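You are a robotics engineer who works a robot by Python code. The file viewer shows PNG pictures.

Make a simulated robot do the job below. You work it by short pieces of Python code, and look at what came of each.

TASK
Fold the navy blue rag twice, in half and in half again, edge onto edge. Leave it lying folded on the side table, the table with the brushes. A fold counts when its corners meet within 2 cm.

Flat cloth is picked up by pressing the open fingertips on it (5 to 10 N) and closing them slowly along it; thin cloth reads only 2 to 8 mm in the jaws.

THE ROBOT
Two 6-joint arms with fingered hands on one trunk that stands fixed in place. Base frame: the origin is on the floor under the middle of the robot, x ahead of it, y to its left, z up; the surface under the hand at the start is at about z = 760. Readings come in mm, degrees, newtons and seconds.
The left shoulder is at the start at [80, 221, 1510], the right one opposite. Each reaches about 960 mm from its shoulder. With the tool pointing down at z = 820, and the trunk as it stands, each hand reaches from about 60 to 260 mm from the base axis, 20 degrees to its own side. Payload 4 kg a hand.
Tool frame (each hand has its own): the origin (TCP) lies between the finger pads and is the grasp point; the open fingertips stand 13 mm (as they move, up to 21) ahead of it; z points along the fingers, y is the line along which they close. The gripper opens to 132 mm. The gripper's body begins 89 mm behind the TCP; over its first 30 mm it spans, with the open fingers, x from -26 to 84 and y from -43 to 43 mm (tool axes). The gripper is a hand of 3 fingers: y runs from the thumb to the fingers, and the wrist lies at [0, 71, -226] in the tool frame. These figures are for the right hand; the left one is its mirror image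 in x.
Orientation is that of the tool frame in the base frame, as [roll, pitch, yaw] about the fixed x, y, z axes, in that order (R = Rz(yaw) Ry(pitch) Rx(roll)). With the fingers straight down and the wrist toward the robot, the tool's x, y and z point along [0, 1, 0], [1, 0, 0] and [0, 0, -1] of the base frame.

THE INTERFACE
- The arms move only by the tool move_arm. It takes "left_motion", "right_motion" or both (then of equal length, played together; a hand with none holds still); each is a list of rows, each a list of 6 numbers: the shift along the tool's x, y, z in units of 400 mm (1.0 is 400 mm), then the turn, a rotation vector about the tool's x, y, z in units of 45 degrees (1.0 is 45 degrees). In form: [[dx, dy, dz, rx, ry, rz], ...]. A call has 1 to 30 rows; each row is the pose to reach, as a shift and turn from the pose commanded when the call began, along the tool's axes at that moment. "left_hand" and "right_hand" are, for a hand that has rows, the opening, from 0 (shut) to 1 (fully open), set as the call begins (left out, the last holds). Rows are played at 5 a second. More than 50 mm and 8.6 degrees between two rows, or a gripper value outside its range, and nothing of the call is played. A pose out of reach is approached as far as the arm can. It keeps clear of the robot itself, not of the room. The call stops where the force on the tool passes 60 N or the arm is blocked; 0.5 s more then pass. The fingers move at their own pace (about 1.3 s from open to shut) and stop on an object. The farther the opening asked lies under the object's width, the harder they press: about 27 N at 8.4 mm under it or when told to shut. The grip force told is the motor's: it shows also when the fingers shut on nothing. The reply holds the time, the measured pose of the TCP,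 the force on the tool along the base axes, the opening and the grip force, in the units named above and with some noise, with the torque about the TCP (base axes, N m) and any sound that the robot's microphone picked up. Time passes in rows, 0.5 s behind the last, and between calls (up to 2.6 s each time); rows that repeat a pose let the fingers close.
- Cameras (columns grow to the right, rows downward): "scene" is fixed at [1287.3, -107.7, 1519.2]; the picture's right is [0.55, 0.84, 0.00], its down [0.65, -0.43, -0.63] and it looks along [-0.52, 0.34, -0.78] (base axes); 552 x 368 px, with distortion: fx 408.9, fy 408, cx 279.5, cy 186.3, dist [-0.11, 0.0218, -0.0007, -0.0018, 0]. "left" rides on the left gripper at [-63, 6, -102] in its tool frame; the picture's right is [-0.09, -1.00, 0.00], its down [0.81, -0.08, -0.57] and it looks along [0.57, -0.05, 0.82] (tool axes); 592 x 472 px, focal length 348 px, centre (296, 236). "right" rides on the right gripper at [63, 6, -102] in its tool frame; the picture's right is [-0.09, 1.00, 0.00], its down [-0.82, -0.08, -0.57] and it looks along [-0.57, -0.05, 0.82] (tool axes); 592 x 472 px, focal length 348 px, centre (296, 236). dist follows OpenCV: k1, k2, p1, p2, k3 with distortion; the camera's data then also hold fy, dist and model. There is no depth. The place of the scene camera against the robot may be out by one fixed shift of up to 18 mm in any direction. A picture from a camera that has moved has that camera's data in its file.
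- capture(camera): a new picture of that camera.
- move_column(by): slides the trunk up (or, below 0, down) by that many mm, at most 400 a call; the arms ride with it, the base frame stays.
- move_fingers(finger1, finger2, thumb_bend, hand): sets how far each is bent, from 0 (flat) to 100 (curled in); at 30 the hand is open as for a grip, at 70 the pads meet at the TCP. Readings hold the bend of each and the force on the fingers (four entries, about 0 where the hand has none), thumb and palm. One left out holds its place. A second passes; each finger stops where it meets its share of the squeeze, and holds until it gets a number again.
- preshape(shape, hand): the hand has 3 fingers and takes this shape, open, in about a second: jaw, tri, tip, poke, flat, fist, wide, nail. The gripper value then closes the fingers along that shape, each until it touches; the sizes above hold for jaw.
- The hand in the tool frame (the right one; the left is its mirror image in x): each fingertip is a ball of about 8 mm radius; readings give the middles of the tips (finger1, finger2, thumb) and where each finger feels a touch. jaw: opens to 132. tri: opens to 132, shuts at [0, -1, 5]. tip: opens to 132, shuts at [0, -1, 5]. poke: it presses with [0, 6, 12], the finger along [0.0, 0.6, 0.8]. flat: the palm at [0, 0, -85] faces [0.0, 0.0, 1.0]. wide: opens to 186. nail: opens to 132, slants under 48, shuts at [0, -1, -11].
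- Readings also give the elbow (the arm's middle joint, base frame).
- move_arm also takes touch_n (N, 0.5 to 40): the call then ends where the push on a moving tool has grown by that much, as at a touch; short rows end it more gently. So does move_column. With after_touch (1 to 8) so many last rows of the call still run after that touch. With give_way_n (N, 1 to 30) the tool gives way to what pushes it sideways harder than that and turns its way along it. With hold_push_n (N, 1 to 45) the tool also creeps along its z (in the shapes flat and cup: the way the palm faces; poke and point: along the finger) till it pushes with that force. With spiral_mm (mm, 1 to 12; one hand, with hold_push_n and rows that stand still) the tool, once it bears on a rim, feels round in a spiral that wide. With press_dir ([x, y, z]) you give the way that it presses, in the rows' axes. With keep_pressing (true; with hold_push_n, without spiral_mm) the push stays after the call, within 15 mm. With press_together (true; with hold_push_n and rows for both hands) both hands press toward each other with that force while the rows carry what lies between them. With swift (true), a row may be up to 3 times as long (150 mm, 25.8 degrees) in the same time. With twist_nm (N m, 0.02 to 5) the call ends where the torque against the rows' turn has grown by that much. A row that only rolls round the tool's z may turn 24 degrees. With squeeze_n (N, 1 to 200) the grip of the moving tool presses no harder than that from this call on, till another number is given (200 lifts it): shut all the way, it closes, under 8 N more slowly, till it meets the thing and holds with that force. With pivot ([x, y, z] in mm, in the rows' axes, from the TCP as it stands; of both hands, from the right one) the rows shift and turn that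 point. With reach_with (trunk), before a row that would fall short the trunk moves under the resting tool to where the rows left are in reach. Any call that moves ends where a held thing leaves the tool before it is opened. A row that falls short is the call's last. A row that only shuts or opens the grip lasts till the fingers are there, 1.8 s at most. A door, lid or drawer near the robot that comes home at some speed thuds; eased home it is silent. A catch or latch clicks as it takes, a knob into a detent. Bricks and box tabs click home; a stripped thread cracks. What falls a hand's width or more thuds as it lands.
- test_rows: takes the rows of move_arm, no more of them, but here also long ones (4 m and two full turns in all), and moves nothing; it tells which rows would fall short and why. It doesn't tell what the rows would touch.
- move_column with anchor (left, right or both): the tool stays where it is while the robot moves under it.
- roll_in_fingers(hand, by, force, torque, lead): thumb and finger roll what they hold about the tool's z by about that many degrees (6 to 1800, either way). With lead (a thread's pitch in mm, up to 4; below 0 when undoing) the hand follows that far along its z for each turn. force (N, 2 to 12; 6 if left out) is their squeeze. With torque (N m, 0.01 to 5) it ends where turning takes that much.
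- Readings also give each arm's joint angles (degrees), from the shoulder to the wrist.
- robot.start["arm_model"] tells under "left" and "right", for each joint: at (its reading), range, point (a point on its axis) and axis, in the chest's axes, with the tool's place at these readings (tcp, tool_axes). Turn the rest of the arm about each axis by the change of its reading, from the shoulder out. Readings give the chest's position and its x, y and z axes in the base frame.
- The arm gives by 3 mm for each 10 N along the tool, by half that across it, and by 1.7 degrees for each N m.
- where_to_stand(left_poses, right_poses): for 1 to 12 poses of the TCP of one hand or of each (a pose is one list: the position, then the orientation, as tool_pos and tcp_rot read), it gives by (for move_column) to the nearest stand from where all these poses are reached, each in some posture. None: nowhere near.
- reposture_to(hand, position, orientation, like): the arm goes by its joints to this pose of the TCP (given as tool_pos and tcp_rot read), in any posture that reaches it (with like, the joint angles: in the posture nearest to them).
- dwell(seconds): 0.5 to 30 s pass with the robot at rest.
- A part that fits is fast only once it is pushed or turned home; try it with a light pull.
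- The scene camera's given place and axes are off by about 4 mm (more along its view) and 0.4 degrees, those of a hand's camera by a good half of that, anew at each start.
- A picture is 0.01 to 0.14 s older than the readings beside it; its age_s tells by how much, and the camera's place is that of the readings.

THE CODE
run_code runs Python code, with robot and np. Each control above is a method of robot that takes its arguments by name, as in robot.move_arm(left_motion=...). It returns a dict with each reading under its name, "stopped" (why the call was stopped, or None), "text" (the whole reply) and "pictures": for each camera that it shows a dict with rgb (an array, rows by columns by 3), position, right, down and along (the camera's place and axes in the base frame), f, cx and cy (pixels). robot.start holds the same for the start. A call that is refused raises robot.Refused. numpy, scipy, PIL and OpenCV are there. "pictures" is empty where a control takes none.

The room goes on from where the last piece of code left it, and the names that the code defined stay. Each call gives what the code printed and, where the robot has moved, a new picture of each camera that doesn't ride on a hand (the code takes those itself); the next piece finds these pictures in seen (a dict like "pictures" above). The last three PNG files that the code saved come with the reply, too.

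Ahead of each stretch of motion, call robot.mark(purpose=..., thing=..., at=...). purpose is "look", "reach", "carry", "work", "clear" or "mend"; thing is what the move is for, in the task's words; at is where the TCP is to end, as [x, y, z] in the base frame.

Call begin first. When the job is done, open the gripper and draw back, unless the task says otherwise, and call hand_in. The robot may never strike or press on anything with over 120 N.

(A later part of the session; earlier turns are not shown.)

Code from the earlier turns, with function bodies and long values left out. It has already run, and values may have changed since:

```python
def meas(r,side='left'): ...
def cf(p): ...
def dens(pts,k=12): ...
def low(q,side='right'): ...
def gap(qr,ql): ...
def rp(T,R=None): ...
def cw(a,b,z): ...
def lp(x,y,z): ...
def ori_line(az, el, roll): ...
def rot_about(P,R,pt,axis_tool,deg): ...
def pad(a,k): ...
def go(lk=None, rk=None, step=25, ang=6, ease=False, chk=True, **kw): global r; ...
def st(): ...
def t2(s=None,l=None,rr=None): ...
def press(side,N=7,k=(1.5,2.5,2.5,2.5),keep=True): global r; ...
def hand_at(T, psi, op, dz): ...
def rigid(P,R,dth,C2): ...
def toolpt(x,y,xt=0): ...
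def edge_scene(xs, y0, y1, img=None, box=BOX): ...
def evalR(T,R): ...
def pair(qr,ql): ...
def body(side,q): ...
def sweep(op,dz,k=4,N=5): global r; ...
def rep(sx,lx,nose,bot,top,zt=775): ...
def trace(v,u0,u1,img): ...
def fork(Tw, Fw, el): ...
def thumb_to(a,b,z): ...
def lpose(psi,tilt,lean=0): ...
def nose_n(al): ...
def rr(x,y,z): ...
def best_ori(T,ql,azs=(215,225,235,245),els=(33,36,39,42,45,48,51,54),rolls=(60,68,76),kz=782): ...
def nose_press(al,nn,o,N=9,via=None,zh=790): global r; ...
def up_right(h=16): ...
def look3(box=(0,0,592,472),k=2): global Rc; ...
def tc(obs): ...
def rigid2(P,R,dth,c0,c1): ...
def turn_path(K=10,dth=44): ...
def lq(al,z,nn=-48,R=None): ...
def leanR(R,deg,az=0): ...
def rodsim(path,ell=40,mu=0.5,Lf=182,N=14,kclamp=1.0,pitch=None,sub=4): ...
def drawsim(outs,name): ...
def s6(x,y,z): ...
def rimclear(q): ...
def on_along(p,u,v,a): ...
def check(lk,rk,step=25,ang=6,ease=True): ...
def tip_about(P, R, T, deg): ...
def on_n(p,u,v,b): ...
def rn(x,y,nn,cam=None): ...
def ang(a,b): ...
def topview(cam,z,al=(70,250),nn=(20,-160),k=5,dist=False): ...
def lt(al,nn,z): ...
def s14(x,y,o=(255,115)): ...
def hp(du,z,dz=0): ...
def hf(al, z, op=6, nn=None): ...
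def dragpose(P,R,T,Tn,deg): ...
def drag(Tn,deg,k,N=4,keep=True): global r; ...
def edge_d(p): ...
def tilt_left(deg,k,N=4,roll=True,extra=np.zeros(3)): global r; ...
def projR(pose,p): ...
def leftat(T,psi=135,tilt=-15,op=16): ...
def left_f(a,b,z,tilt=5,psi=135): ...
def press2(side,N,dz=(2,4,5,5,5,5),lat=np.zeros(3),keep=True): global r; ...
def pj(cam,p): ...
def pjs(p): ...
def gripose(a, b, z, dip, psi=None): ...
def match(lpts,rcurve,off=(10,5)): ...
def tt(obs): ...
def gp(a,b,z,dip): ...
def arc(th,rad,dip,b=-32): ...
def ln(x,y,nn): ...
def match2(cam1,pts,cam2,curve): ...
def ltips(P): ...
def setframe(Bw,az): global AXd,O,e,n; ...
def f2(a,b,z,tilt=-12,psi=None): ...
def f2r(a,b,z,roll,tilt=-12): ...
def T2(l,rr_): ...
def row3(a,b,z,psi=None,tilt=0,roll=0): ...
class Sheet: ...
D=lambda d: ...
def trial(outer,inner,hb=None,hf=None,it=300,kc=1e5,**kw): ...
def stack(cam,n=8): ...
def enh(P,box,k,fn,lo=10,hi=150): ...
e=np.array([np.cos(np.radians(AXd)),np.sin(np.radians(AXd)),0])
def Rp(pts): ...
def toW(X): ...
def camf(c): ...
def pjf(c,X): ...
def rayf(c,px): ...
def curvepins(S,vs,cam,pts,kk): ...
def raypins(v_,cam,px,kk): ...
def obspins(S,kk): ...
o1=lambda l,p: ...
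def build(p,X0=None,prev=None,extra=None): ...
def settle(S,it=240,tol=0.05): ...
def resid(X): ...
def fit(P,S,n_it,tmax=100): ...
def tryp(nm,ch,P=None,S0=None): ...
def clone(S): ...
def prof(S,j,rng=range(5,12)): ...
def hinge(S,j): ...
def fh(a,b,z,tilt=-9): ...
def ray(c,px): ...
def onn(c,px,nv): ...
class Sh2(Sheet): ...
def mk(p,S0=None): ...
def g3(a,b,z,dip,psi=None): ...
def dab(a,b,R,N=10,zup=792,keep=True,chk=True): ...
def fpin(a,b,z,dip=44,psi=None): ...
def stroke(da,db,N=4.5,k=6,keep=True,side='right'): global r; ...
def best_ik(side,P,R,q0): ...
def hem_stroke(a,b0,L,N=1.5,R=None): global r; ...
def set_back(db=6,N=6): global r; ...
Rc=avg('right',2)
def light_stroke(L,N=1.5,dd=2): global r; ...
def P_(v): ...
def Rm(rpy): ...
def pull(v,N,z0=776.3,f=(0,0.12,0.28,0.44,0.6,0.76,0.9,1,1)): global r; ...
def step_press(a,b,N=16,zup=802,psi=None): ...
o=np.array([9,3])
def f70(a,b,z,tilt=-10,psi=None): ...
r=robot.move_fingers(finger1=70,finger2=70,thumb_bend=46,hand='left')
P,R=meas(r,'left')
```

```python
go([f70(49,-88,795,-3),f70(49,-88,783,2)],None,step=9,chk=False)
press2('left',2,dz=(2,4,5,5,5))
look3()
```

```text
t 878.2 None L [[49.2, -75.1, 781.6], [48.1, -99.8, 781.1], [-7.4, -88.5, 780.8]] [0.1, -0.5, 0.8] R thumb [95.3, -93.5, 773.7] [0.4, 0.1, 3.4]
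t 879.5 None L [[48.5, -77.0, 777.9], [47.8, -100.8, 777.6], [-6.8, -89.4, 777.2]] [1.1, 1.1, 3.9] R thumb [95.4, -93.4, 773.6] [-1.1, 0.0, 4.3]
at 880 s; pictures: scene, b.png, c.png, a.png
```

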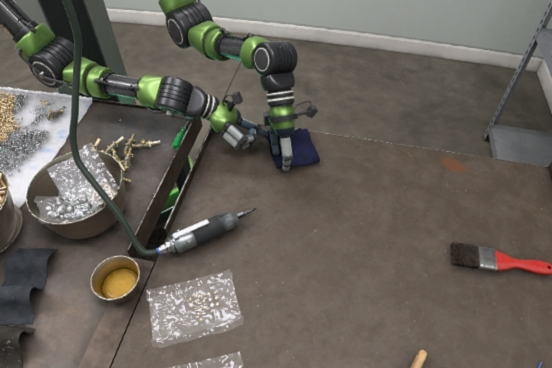

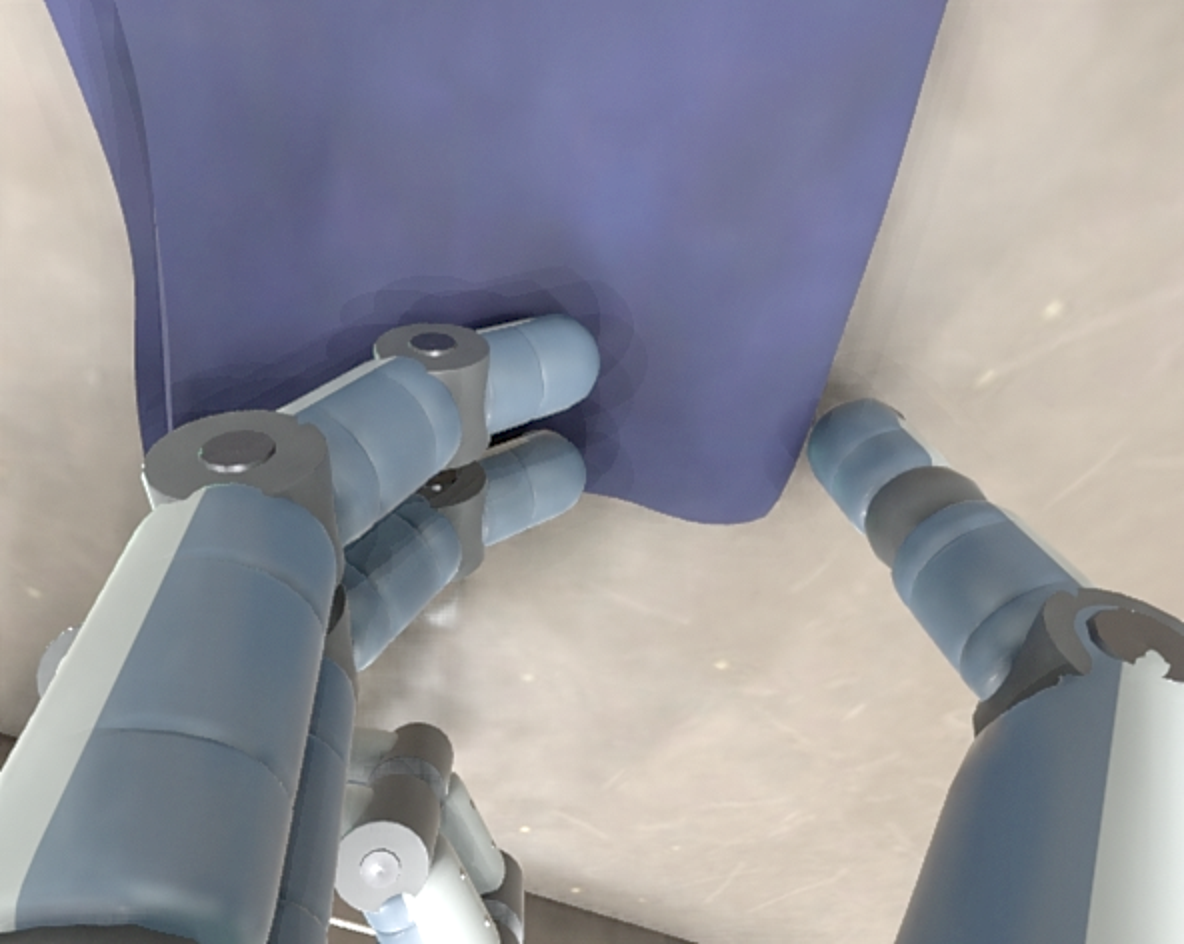

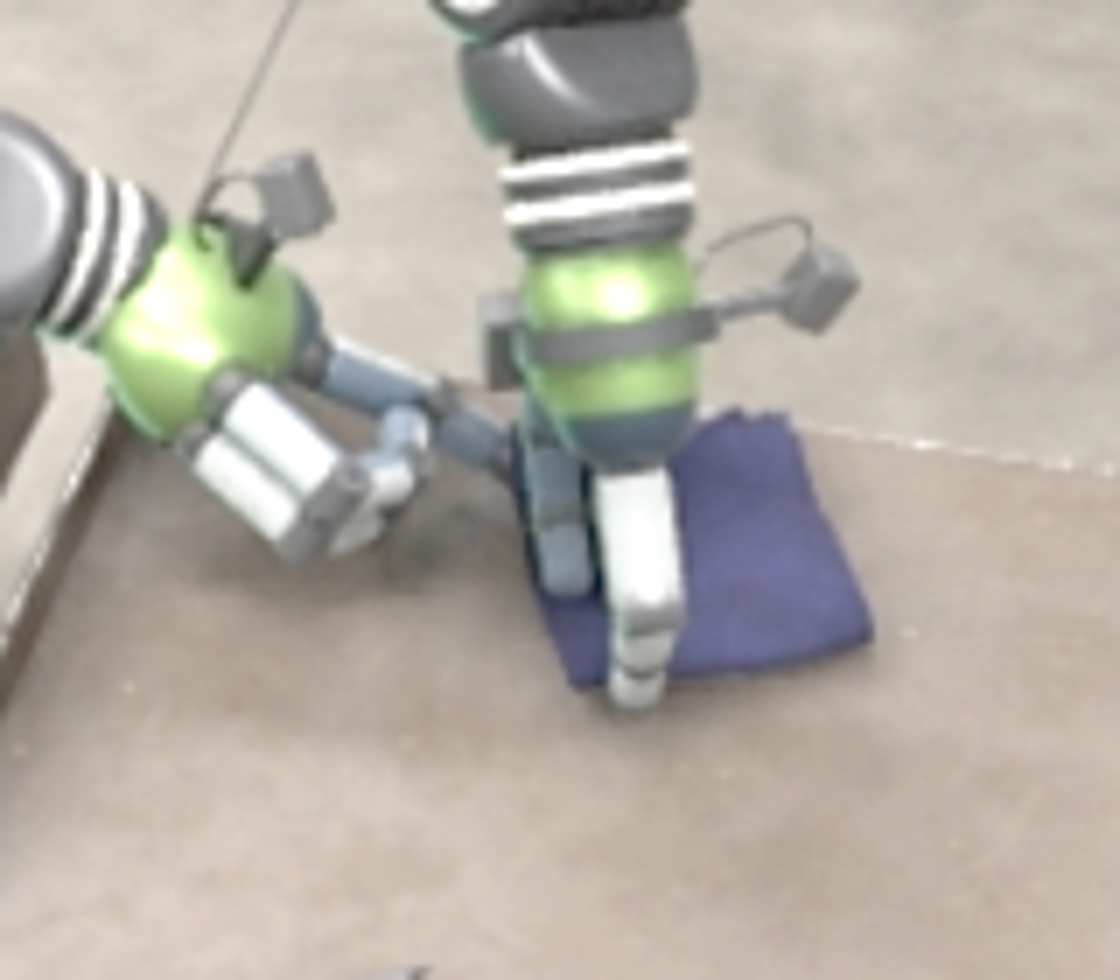

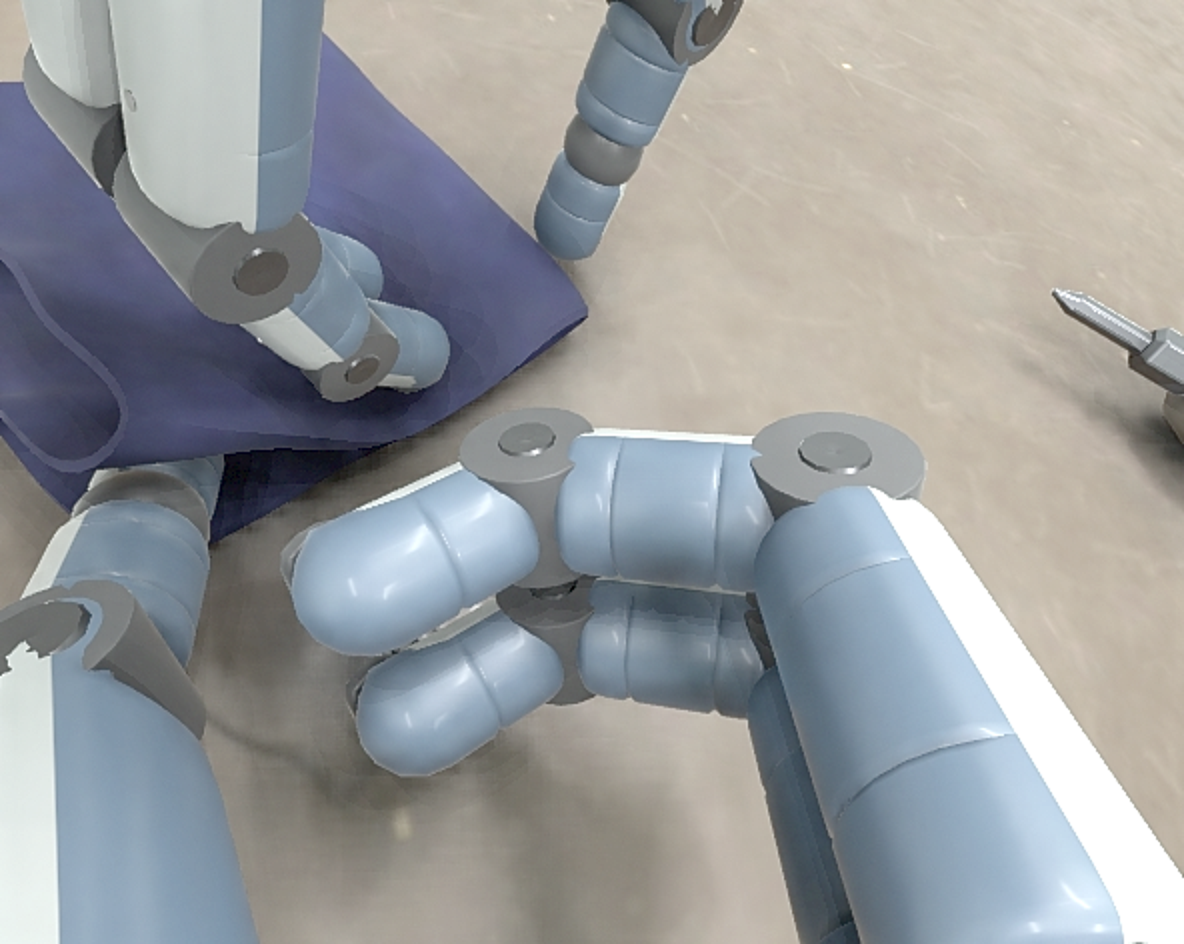

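```python
def drag(side,v,N,f=(0.12,0.28,0.44,0.6,0.76,0.9,1,1),dz=0):
    global r
    P,Rt=meas(r,side); dn=(Rt.T@np.array([0,0,-1.]))
    r=robot.move_arm(hold_push_n=N,press_dir=dn.tolist(),keep_pressing=True,**{side+'_motion':[list((Rt.T@v*x+dn*dz)/400)+[0,0,0] for x in f]}); st()
robot.mark(purpose='work',thing='navy blue rag',at=f70(20,-88,778,2)[0].round().tolist())
drag('left',-14*e,1.5,dz=-1)
look3()
```

```text
t 880.6 stopped in row 3 (left hand): the held thing left the tool; the commanded pose is now the measured one L [[46.8, -77.1, 778.8], [47.0, -100.3, 779.0], [-9.9, -89.6, 778.4]] [0.4, -0.1, 0.9] R thumb [95.3, -93.5, 773.5] [-0.3, -0.6, 3.7]
at 881 s; pictures: scene, b.png, c.png, a.png
```

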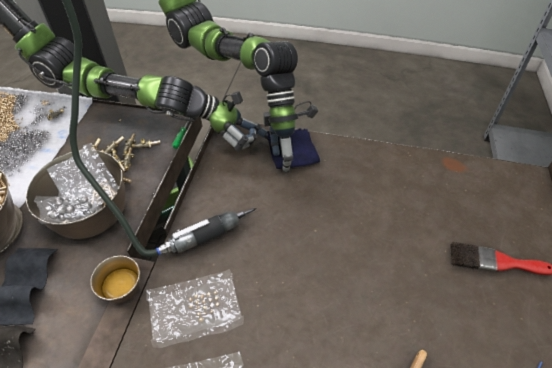

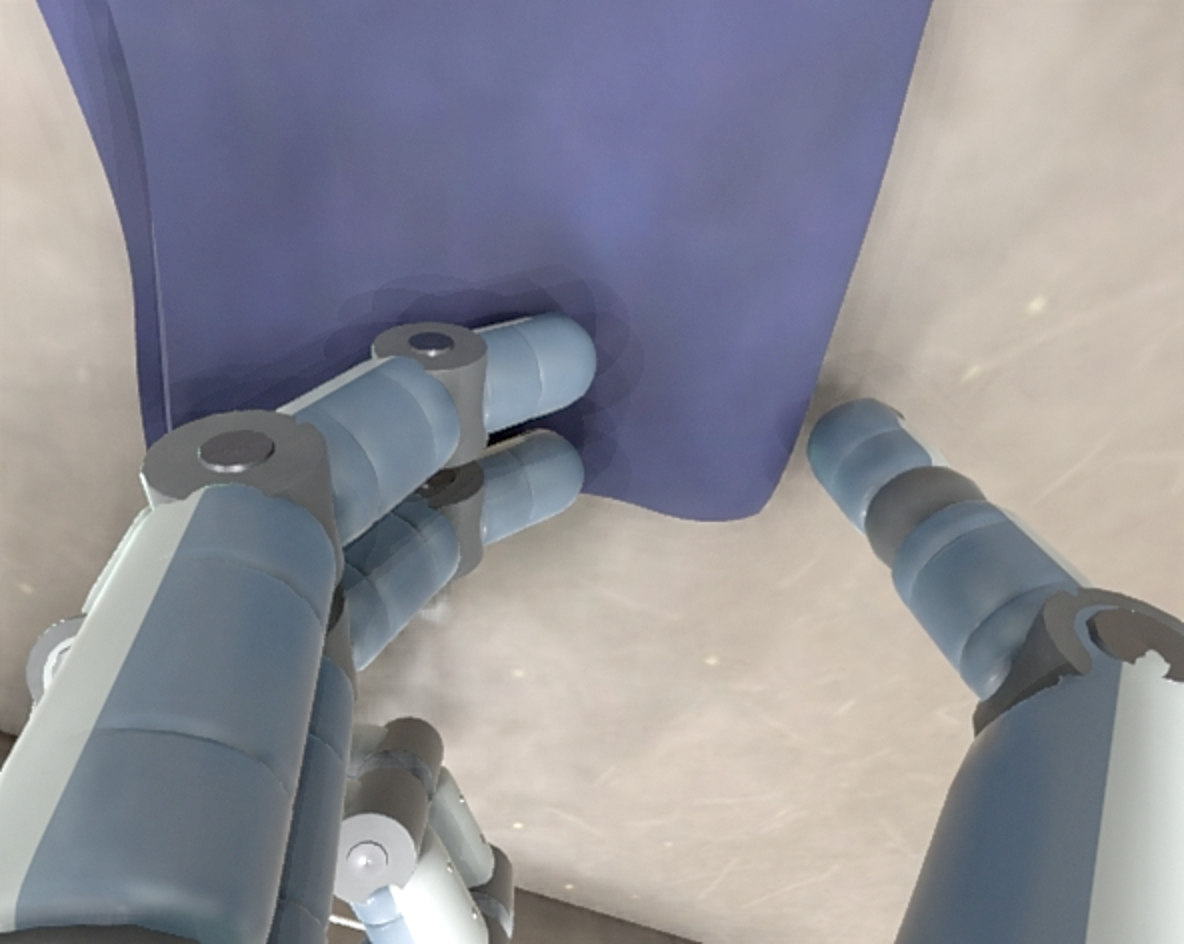

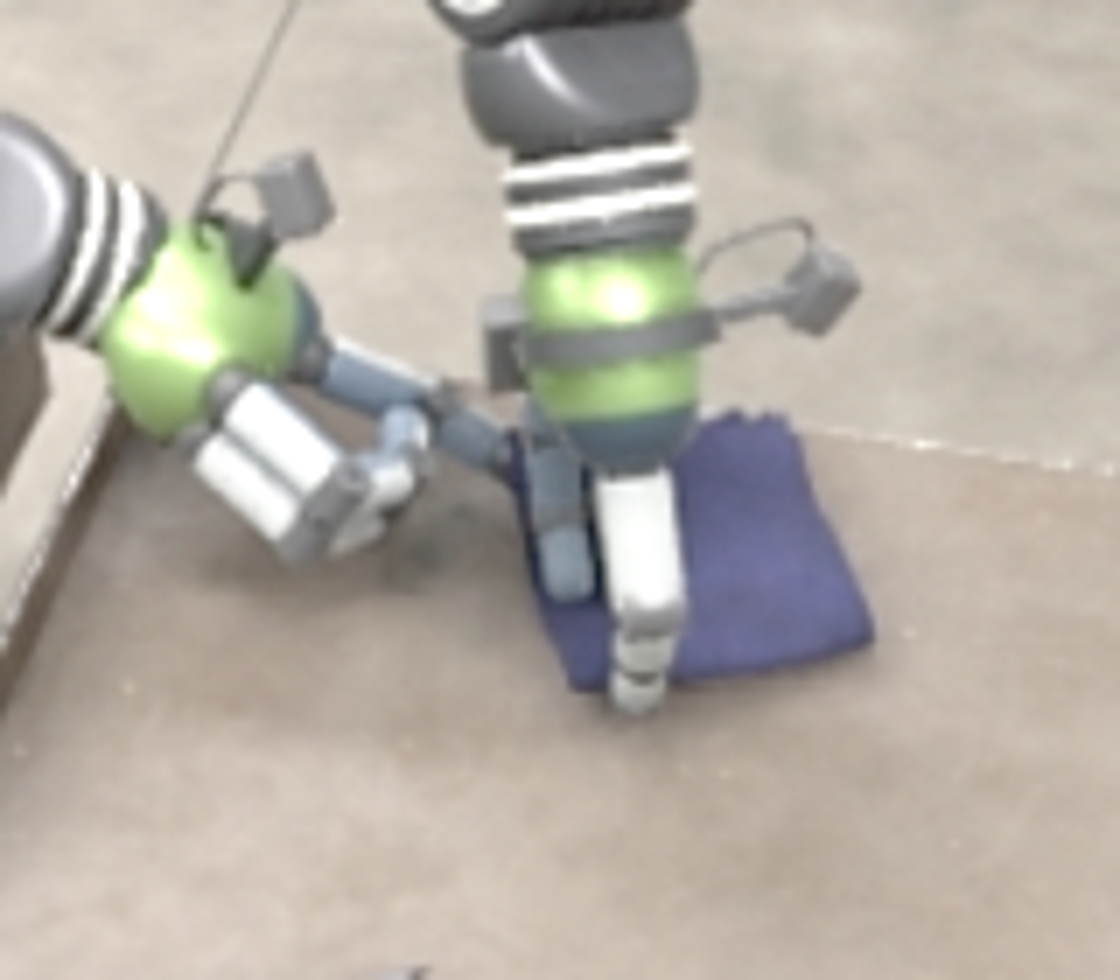

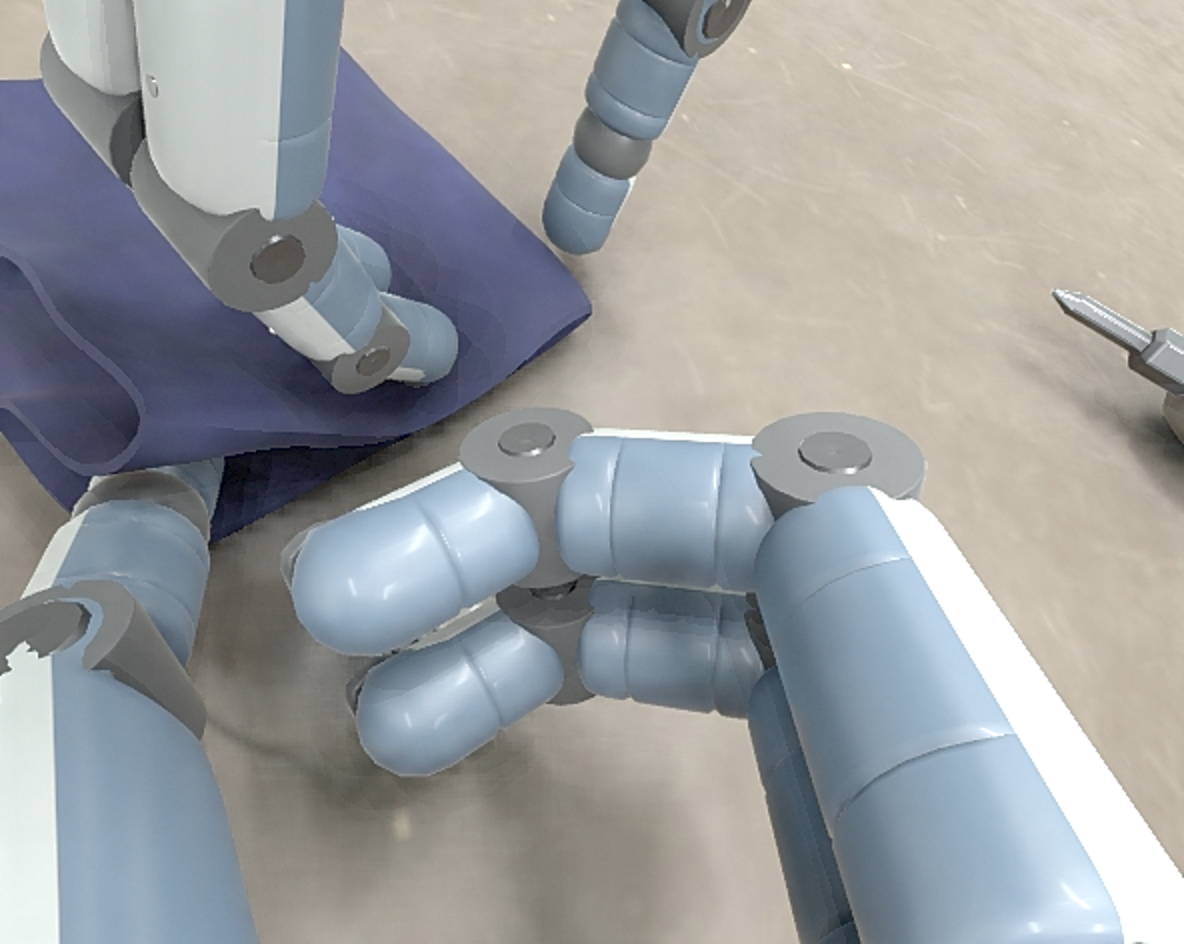

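```python
drag('left',-14*e,1.5,dz=0)
look3()
```

```text
t 882.5 None L [[34.3, -75.8, 776.9], [34.7, -99.8, 778.4], [-22.2, -89.1, 777.8]] [-1.2, 0.6, 0.8] R thumb [95.3, -93.5, 773.5] [0.5, 0.0, 3.8]
at 883 s; pictures: scene, b.png, c.png, a.png
```

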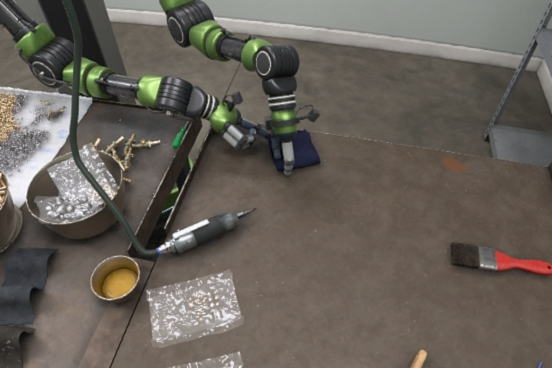

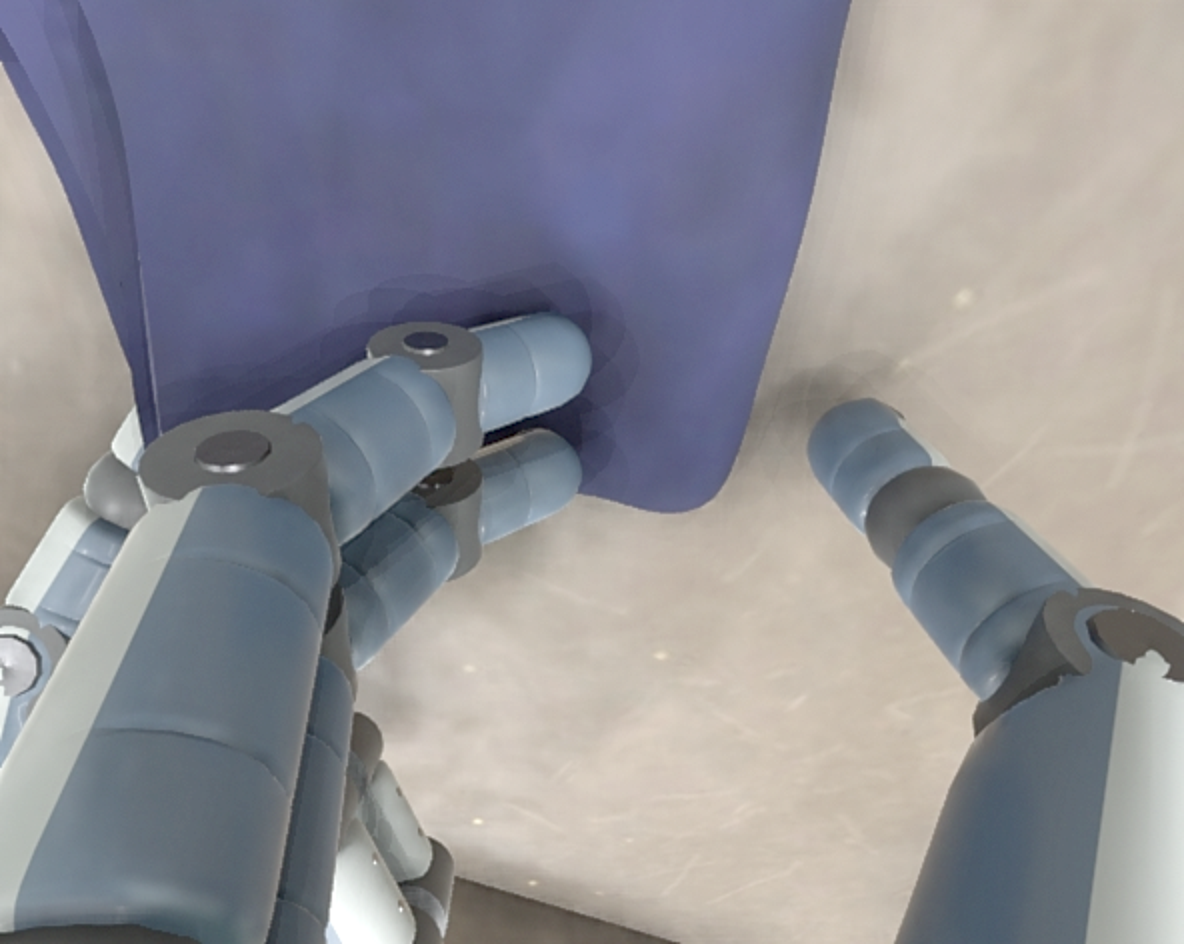

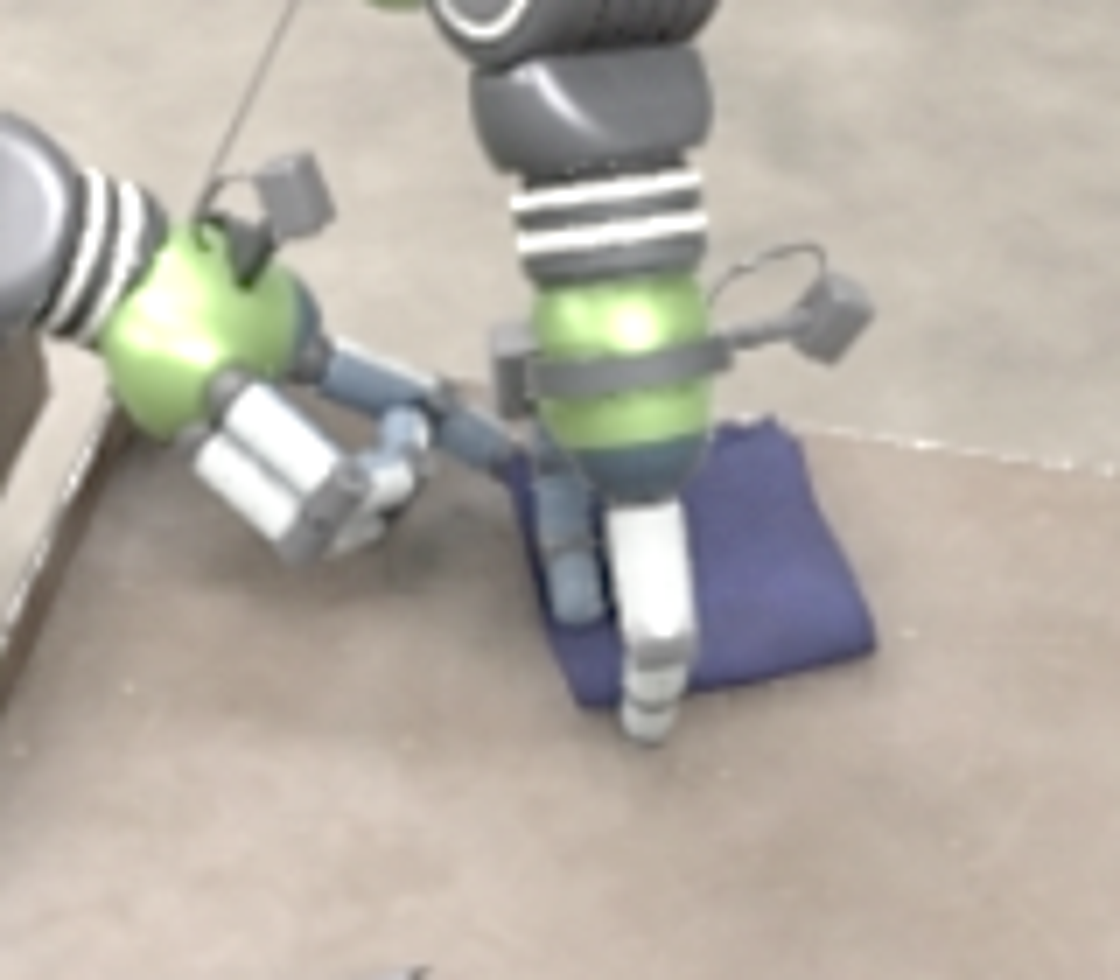

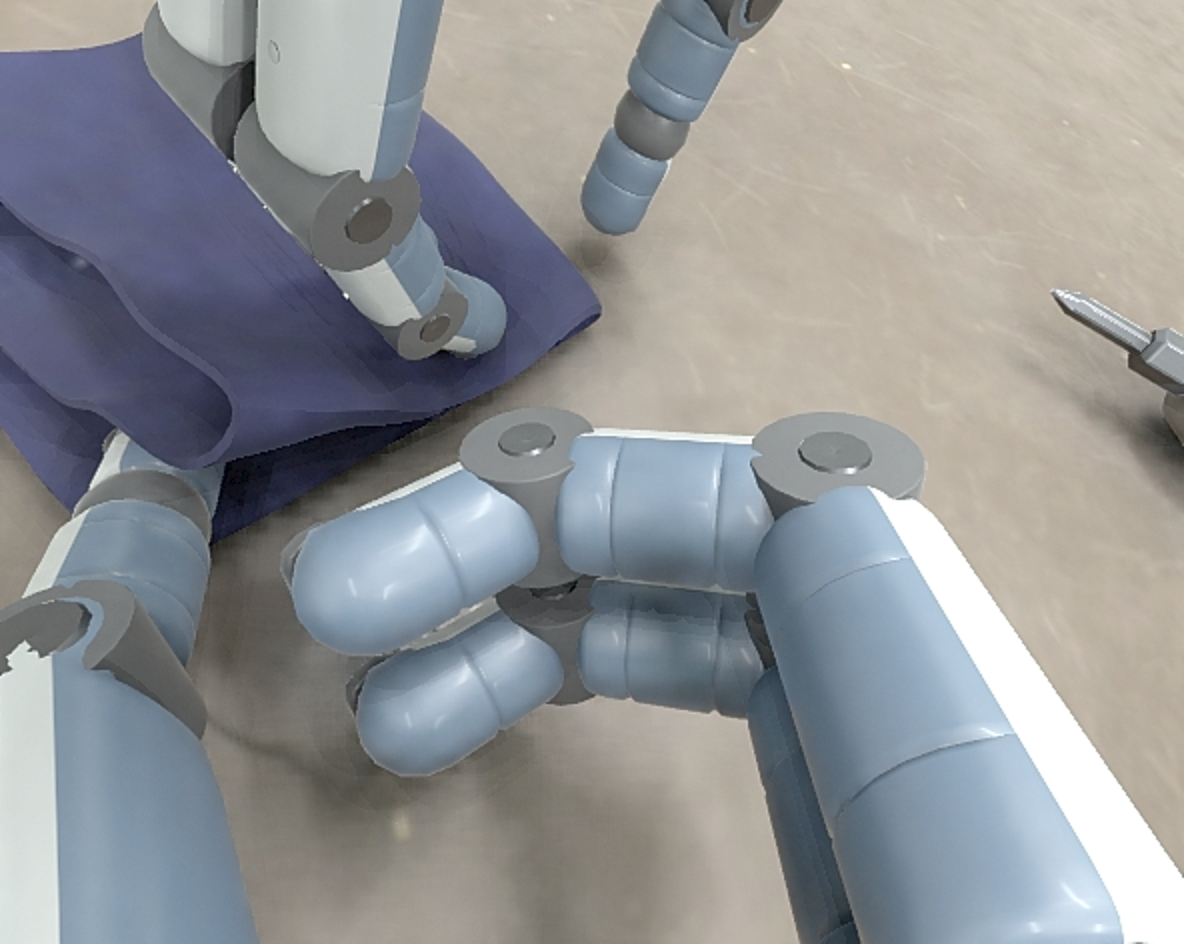

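```python
drag('left',-13*e,1.5,dz=0)
look3()
```

```text
t 884.4 None L [[20.8, -75.4, 778.5], [20.4, -99.3, 779.3], [-36.5, -88.6, 778.7]] [-1.0, 0.9, 1.7] R thumb [95.3, -93.5, 773.5] [0.4, -0.5, 4.0]
at 884 s; pictures: scene, b.png, c.png, a.png
```

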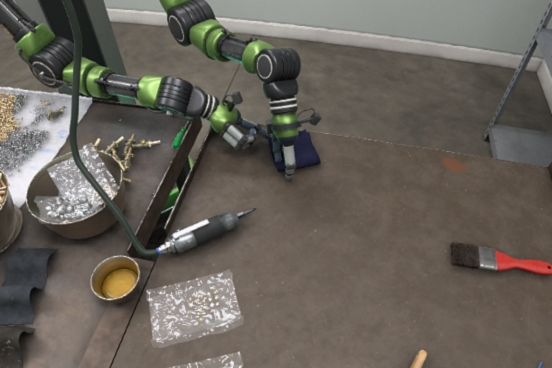

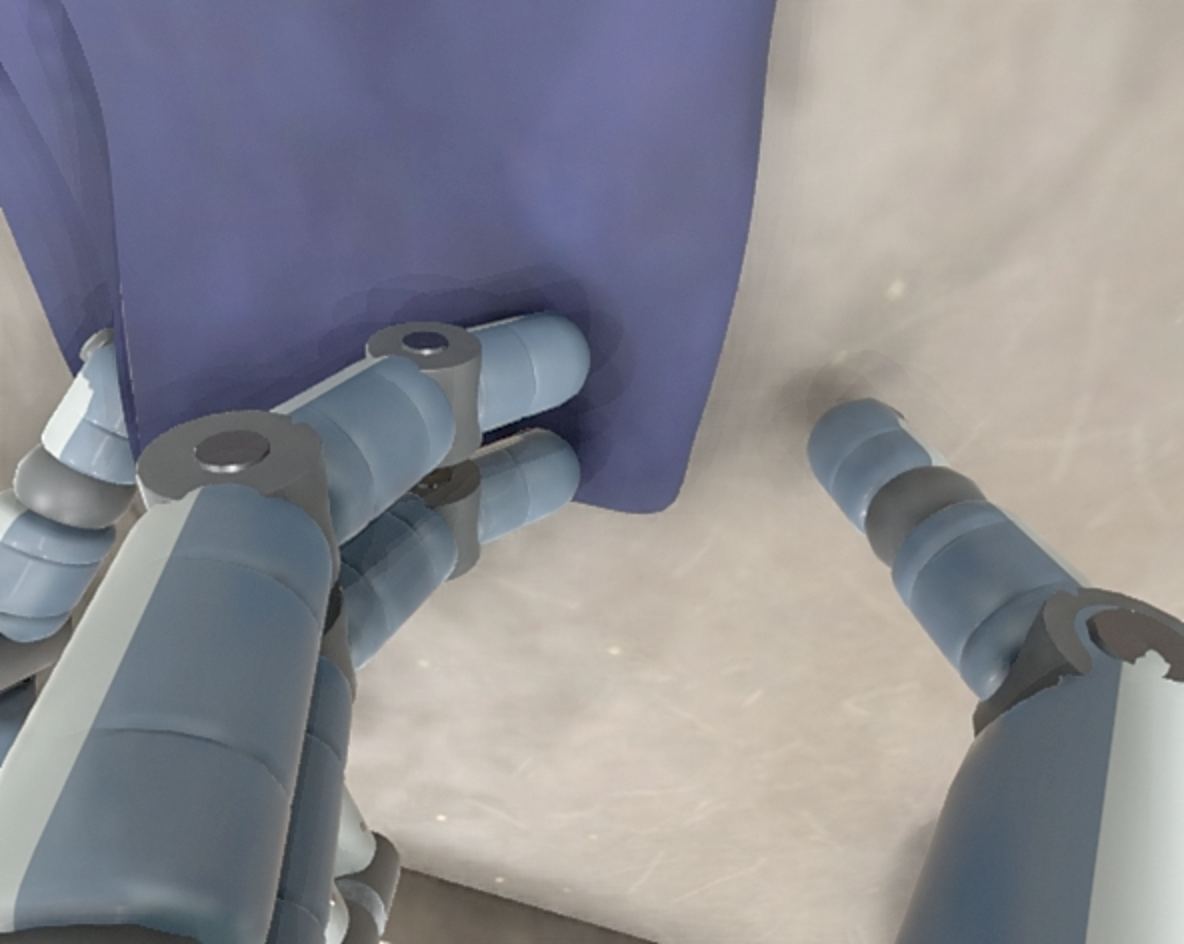

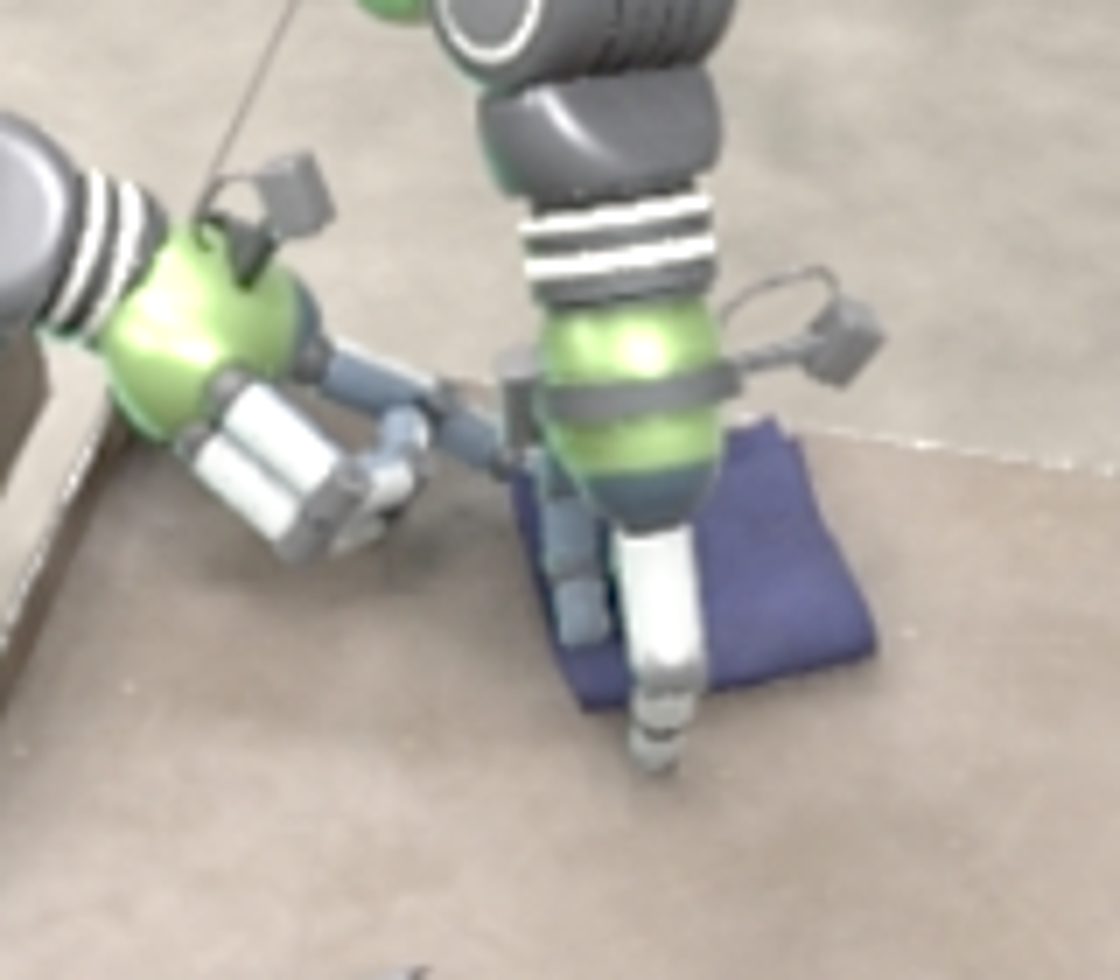

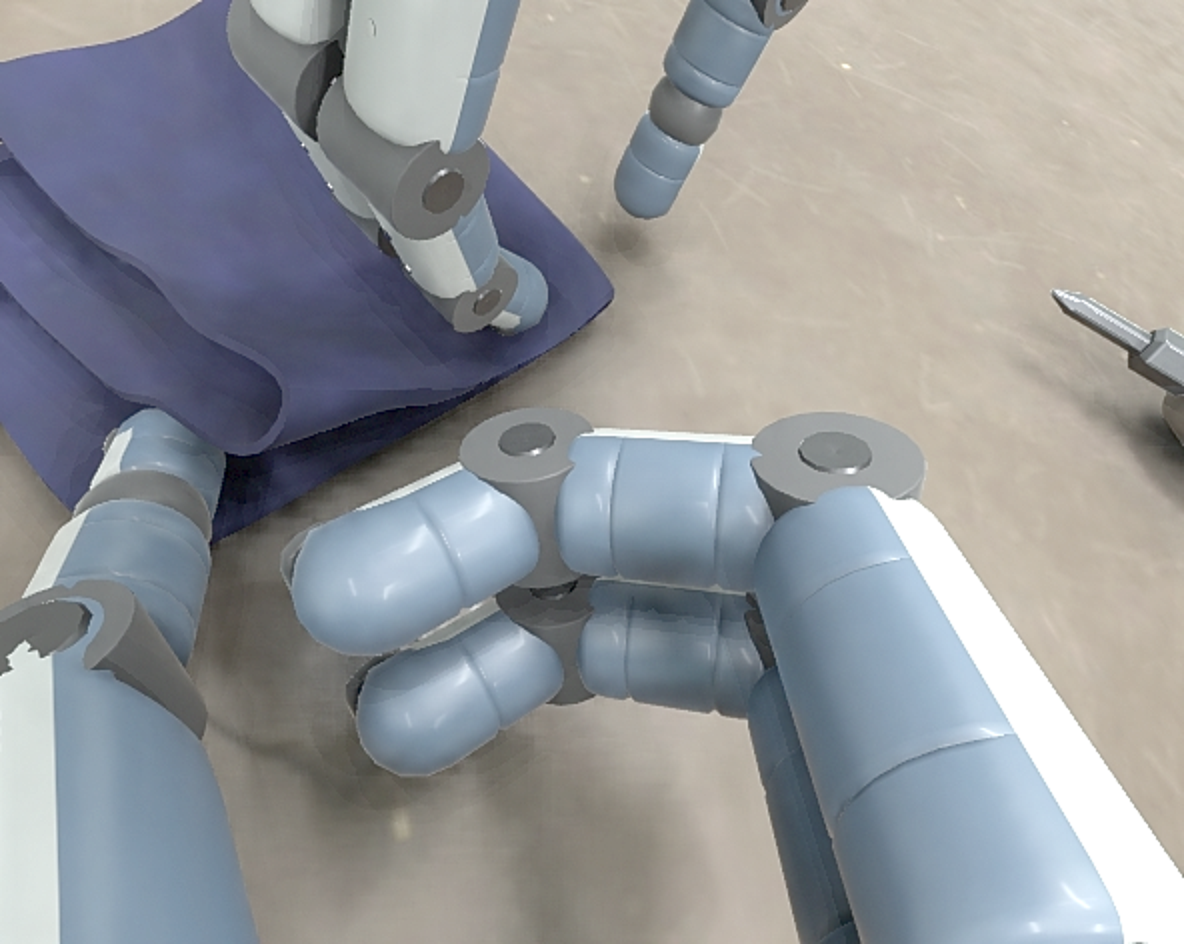

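```python
print('J',t2(s=(584,708),rr=(613+9,297+3)), T2((678,500),(613,297)))
match([(660,512),(620,512),(585,505)],[(255,455),(340,425),(420,402),(500,375),(560,342),(613,297)],off=o)
match([(690,440),(720,350),(750,220)],[(613,295),(580,240),(540,195),(490,140)],off=o)
print('NR',t2(s=(512,480),rr=(262+9,450+3)))
P=stack('right',8); enh(P,(180,50,340,210),6,'a.png',10,130)
P=stack('left',8); enh(P,(200,0,440,280),4,'b.png',40,170)
```

```text
J ([-7.2, -106.5, 768.6], 0.7) ([-5.4, -109.1, 771.9], [1.1, 1.1])
(660, 512) [  -2.6 -110.6  775.5] 5.0
(620, 512) [   5.3 -111.5  775.5] 0.7
(585, 505) [  12.4 -112.1  773.5] 0.5
(690, 440) [ -5.4 -92.2 777. ] 0.3
(720, 350) [ -7.3 -74.1 777. ] 0.3
(750, 220) [ -8.  -53.1 775.5] 6.7
NR ([88.0, -110.0, 789.7], 0.0)
at 884 s; pictures: a.png, b.png
```

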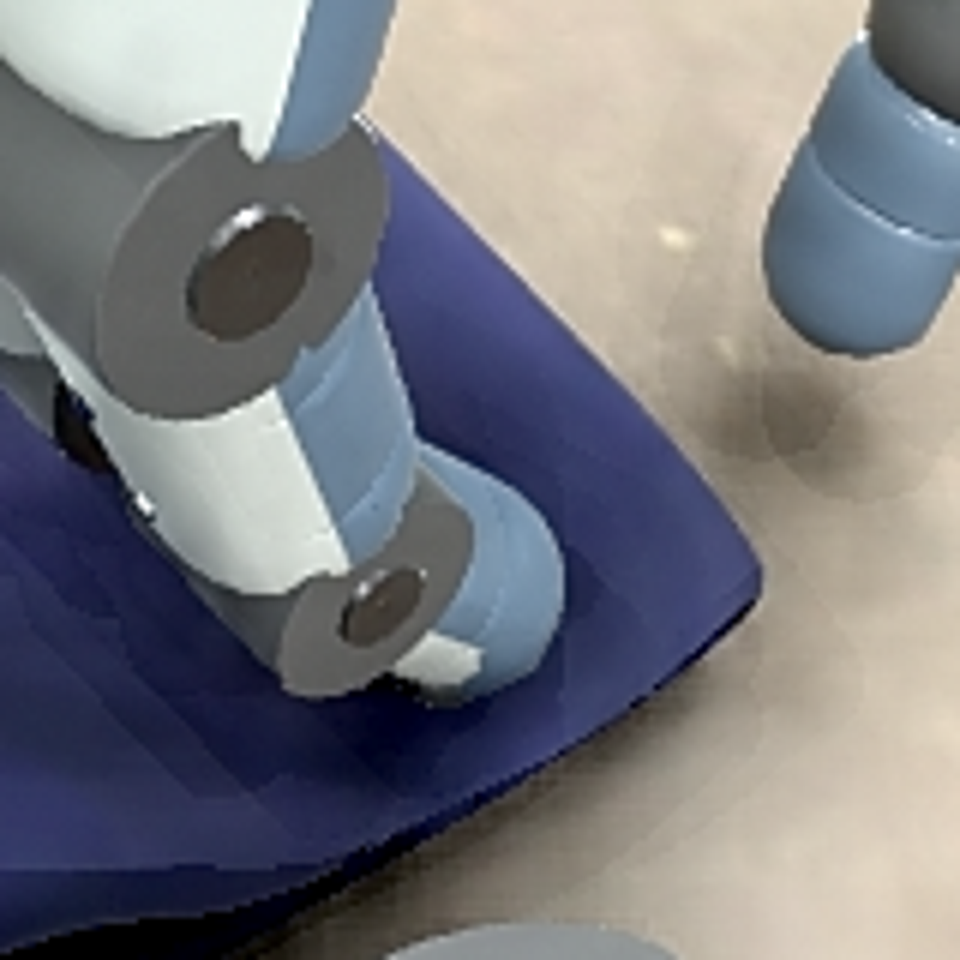

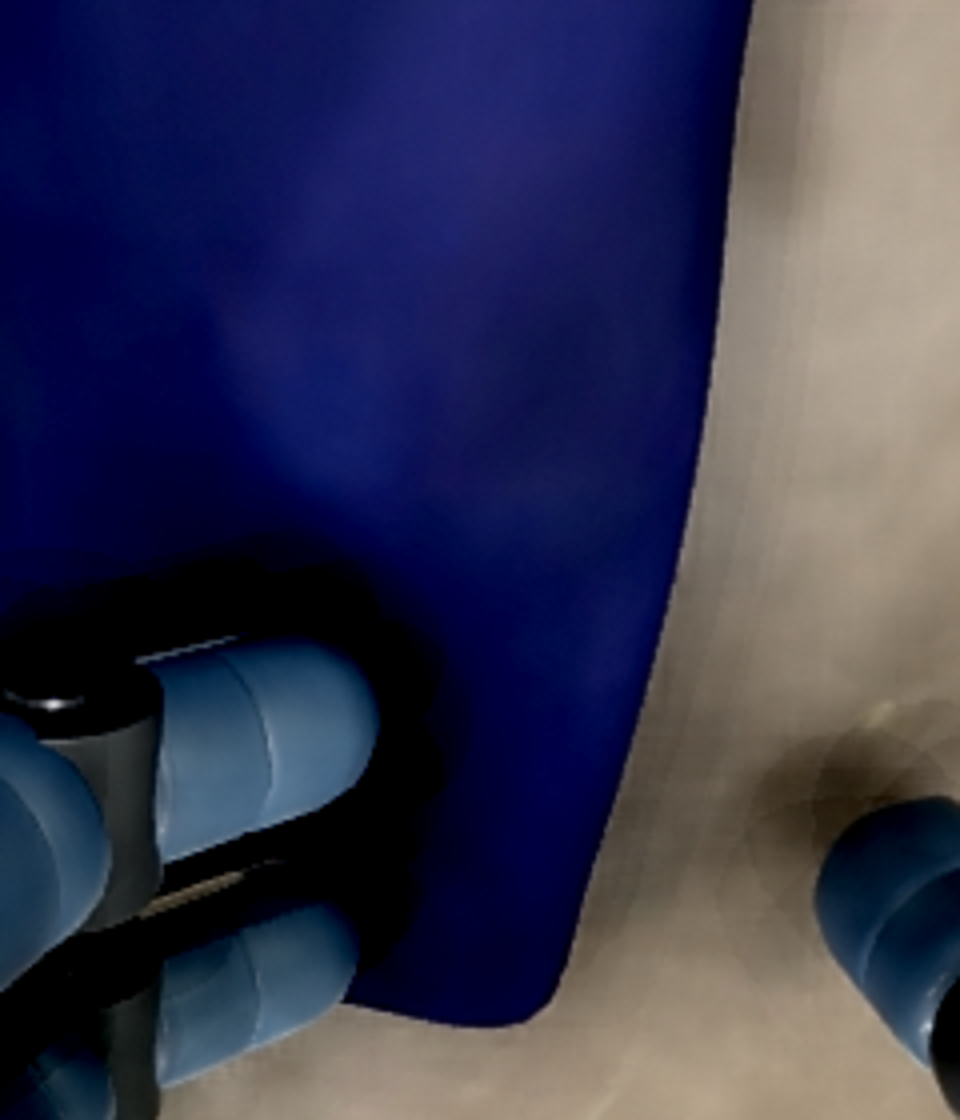

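```python
robot.mark(purpose='work',thing='navy blue rag',at=f70(50,-88,778,2)[0].round().tolist())
drag('left',16*e,1.0,dz=0)
look3()
```

```text
t 886.1 None L [[35.5, -74.9, 777.8], [37.0, -99.2, 778.6], [-19.9, -88.4, 778.0]] [0.1, -1.0, 0.6] R thumb [95.4, -93.5, 773.5] [0.4, 0.4, 3.2]
at 886 s; pictures: scene, b.png, c.png, a.png
```

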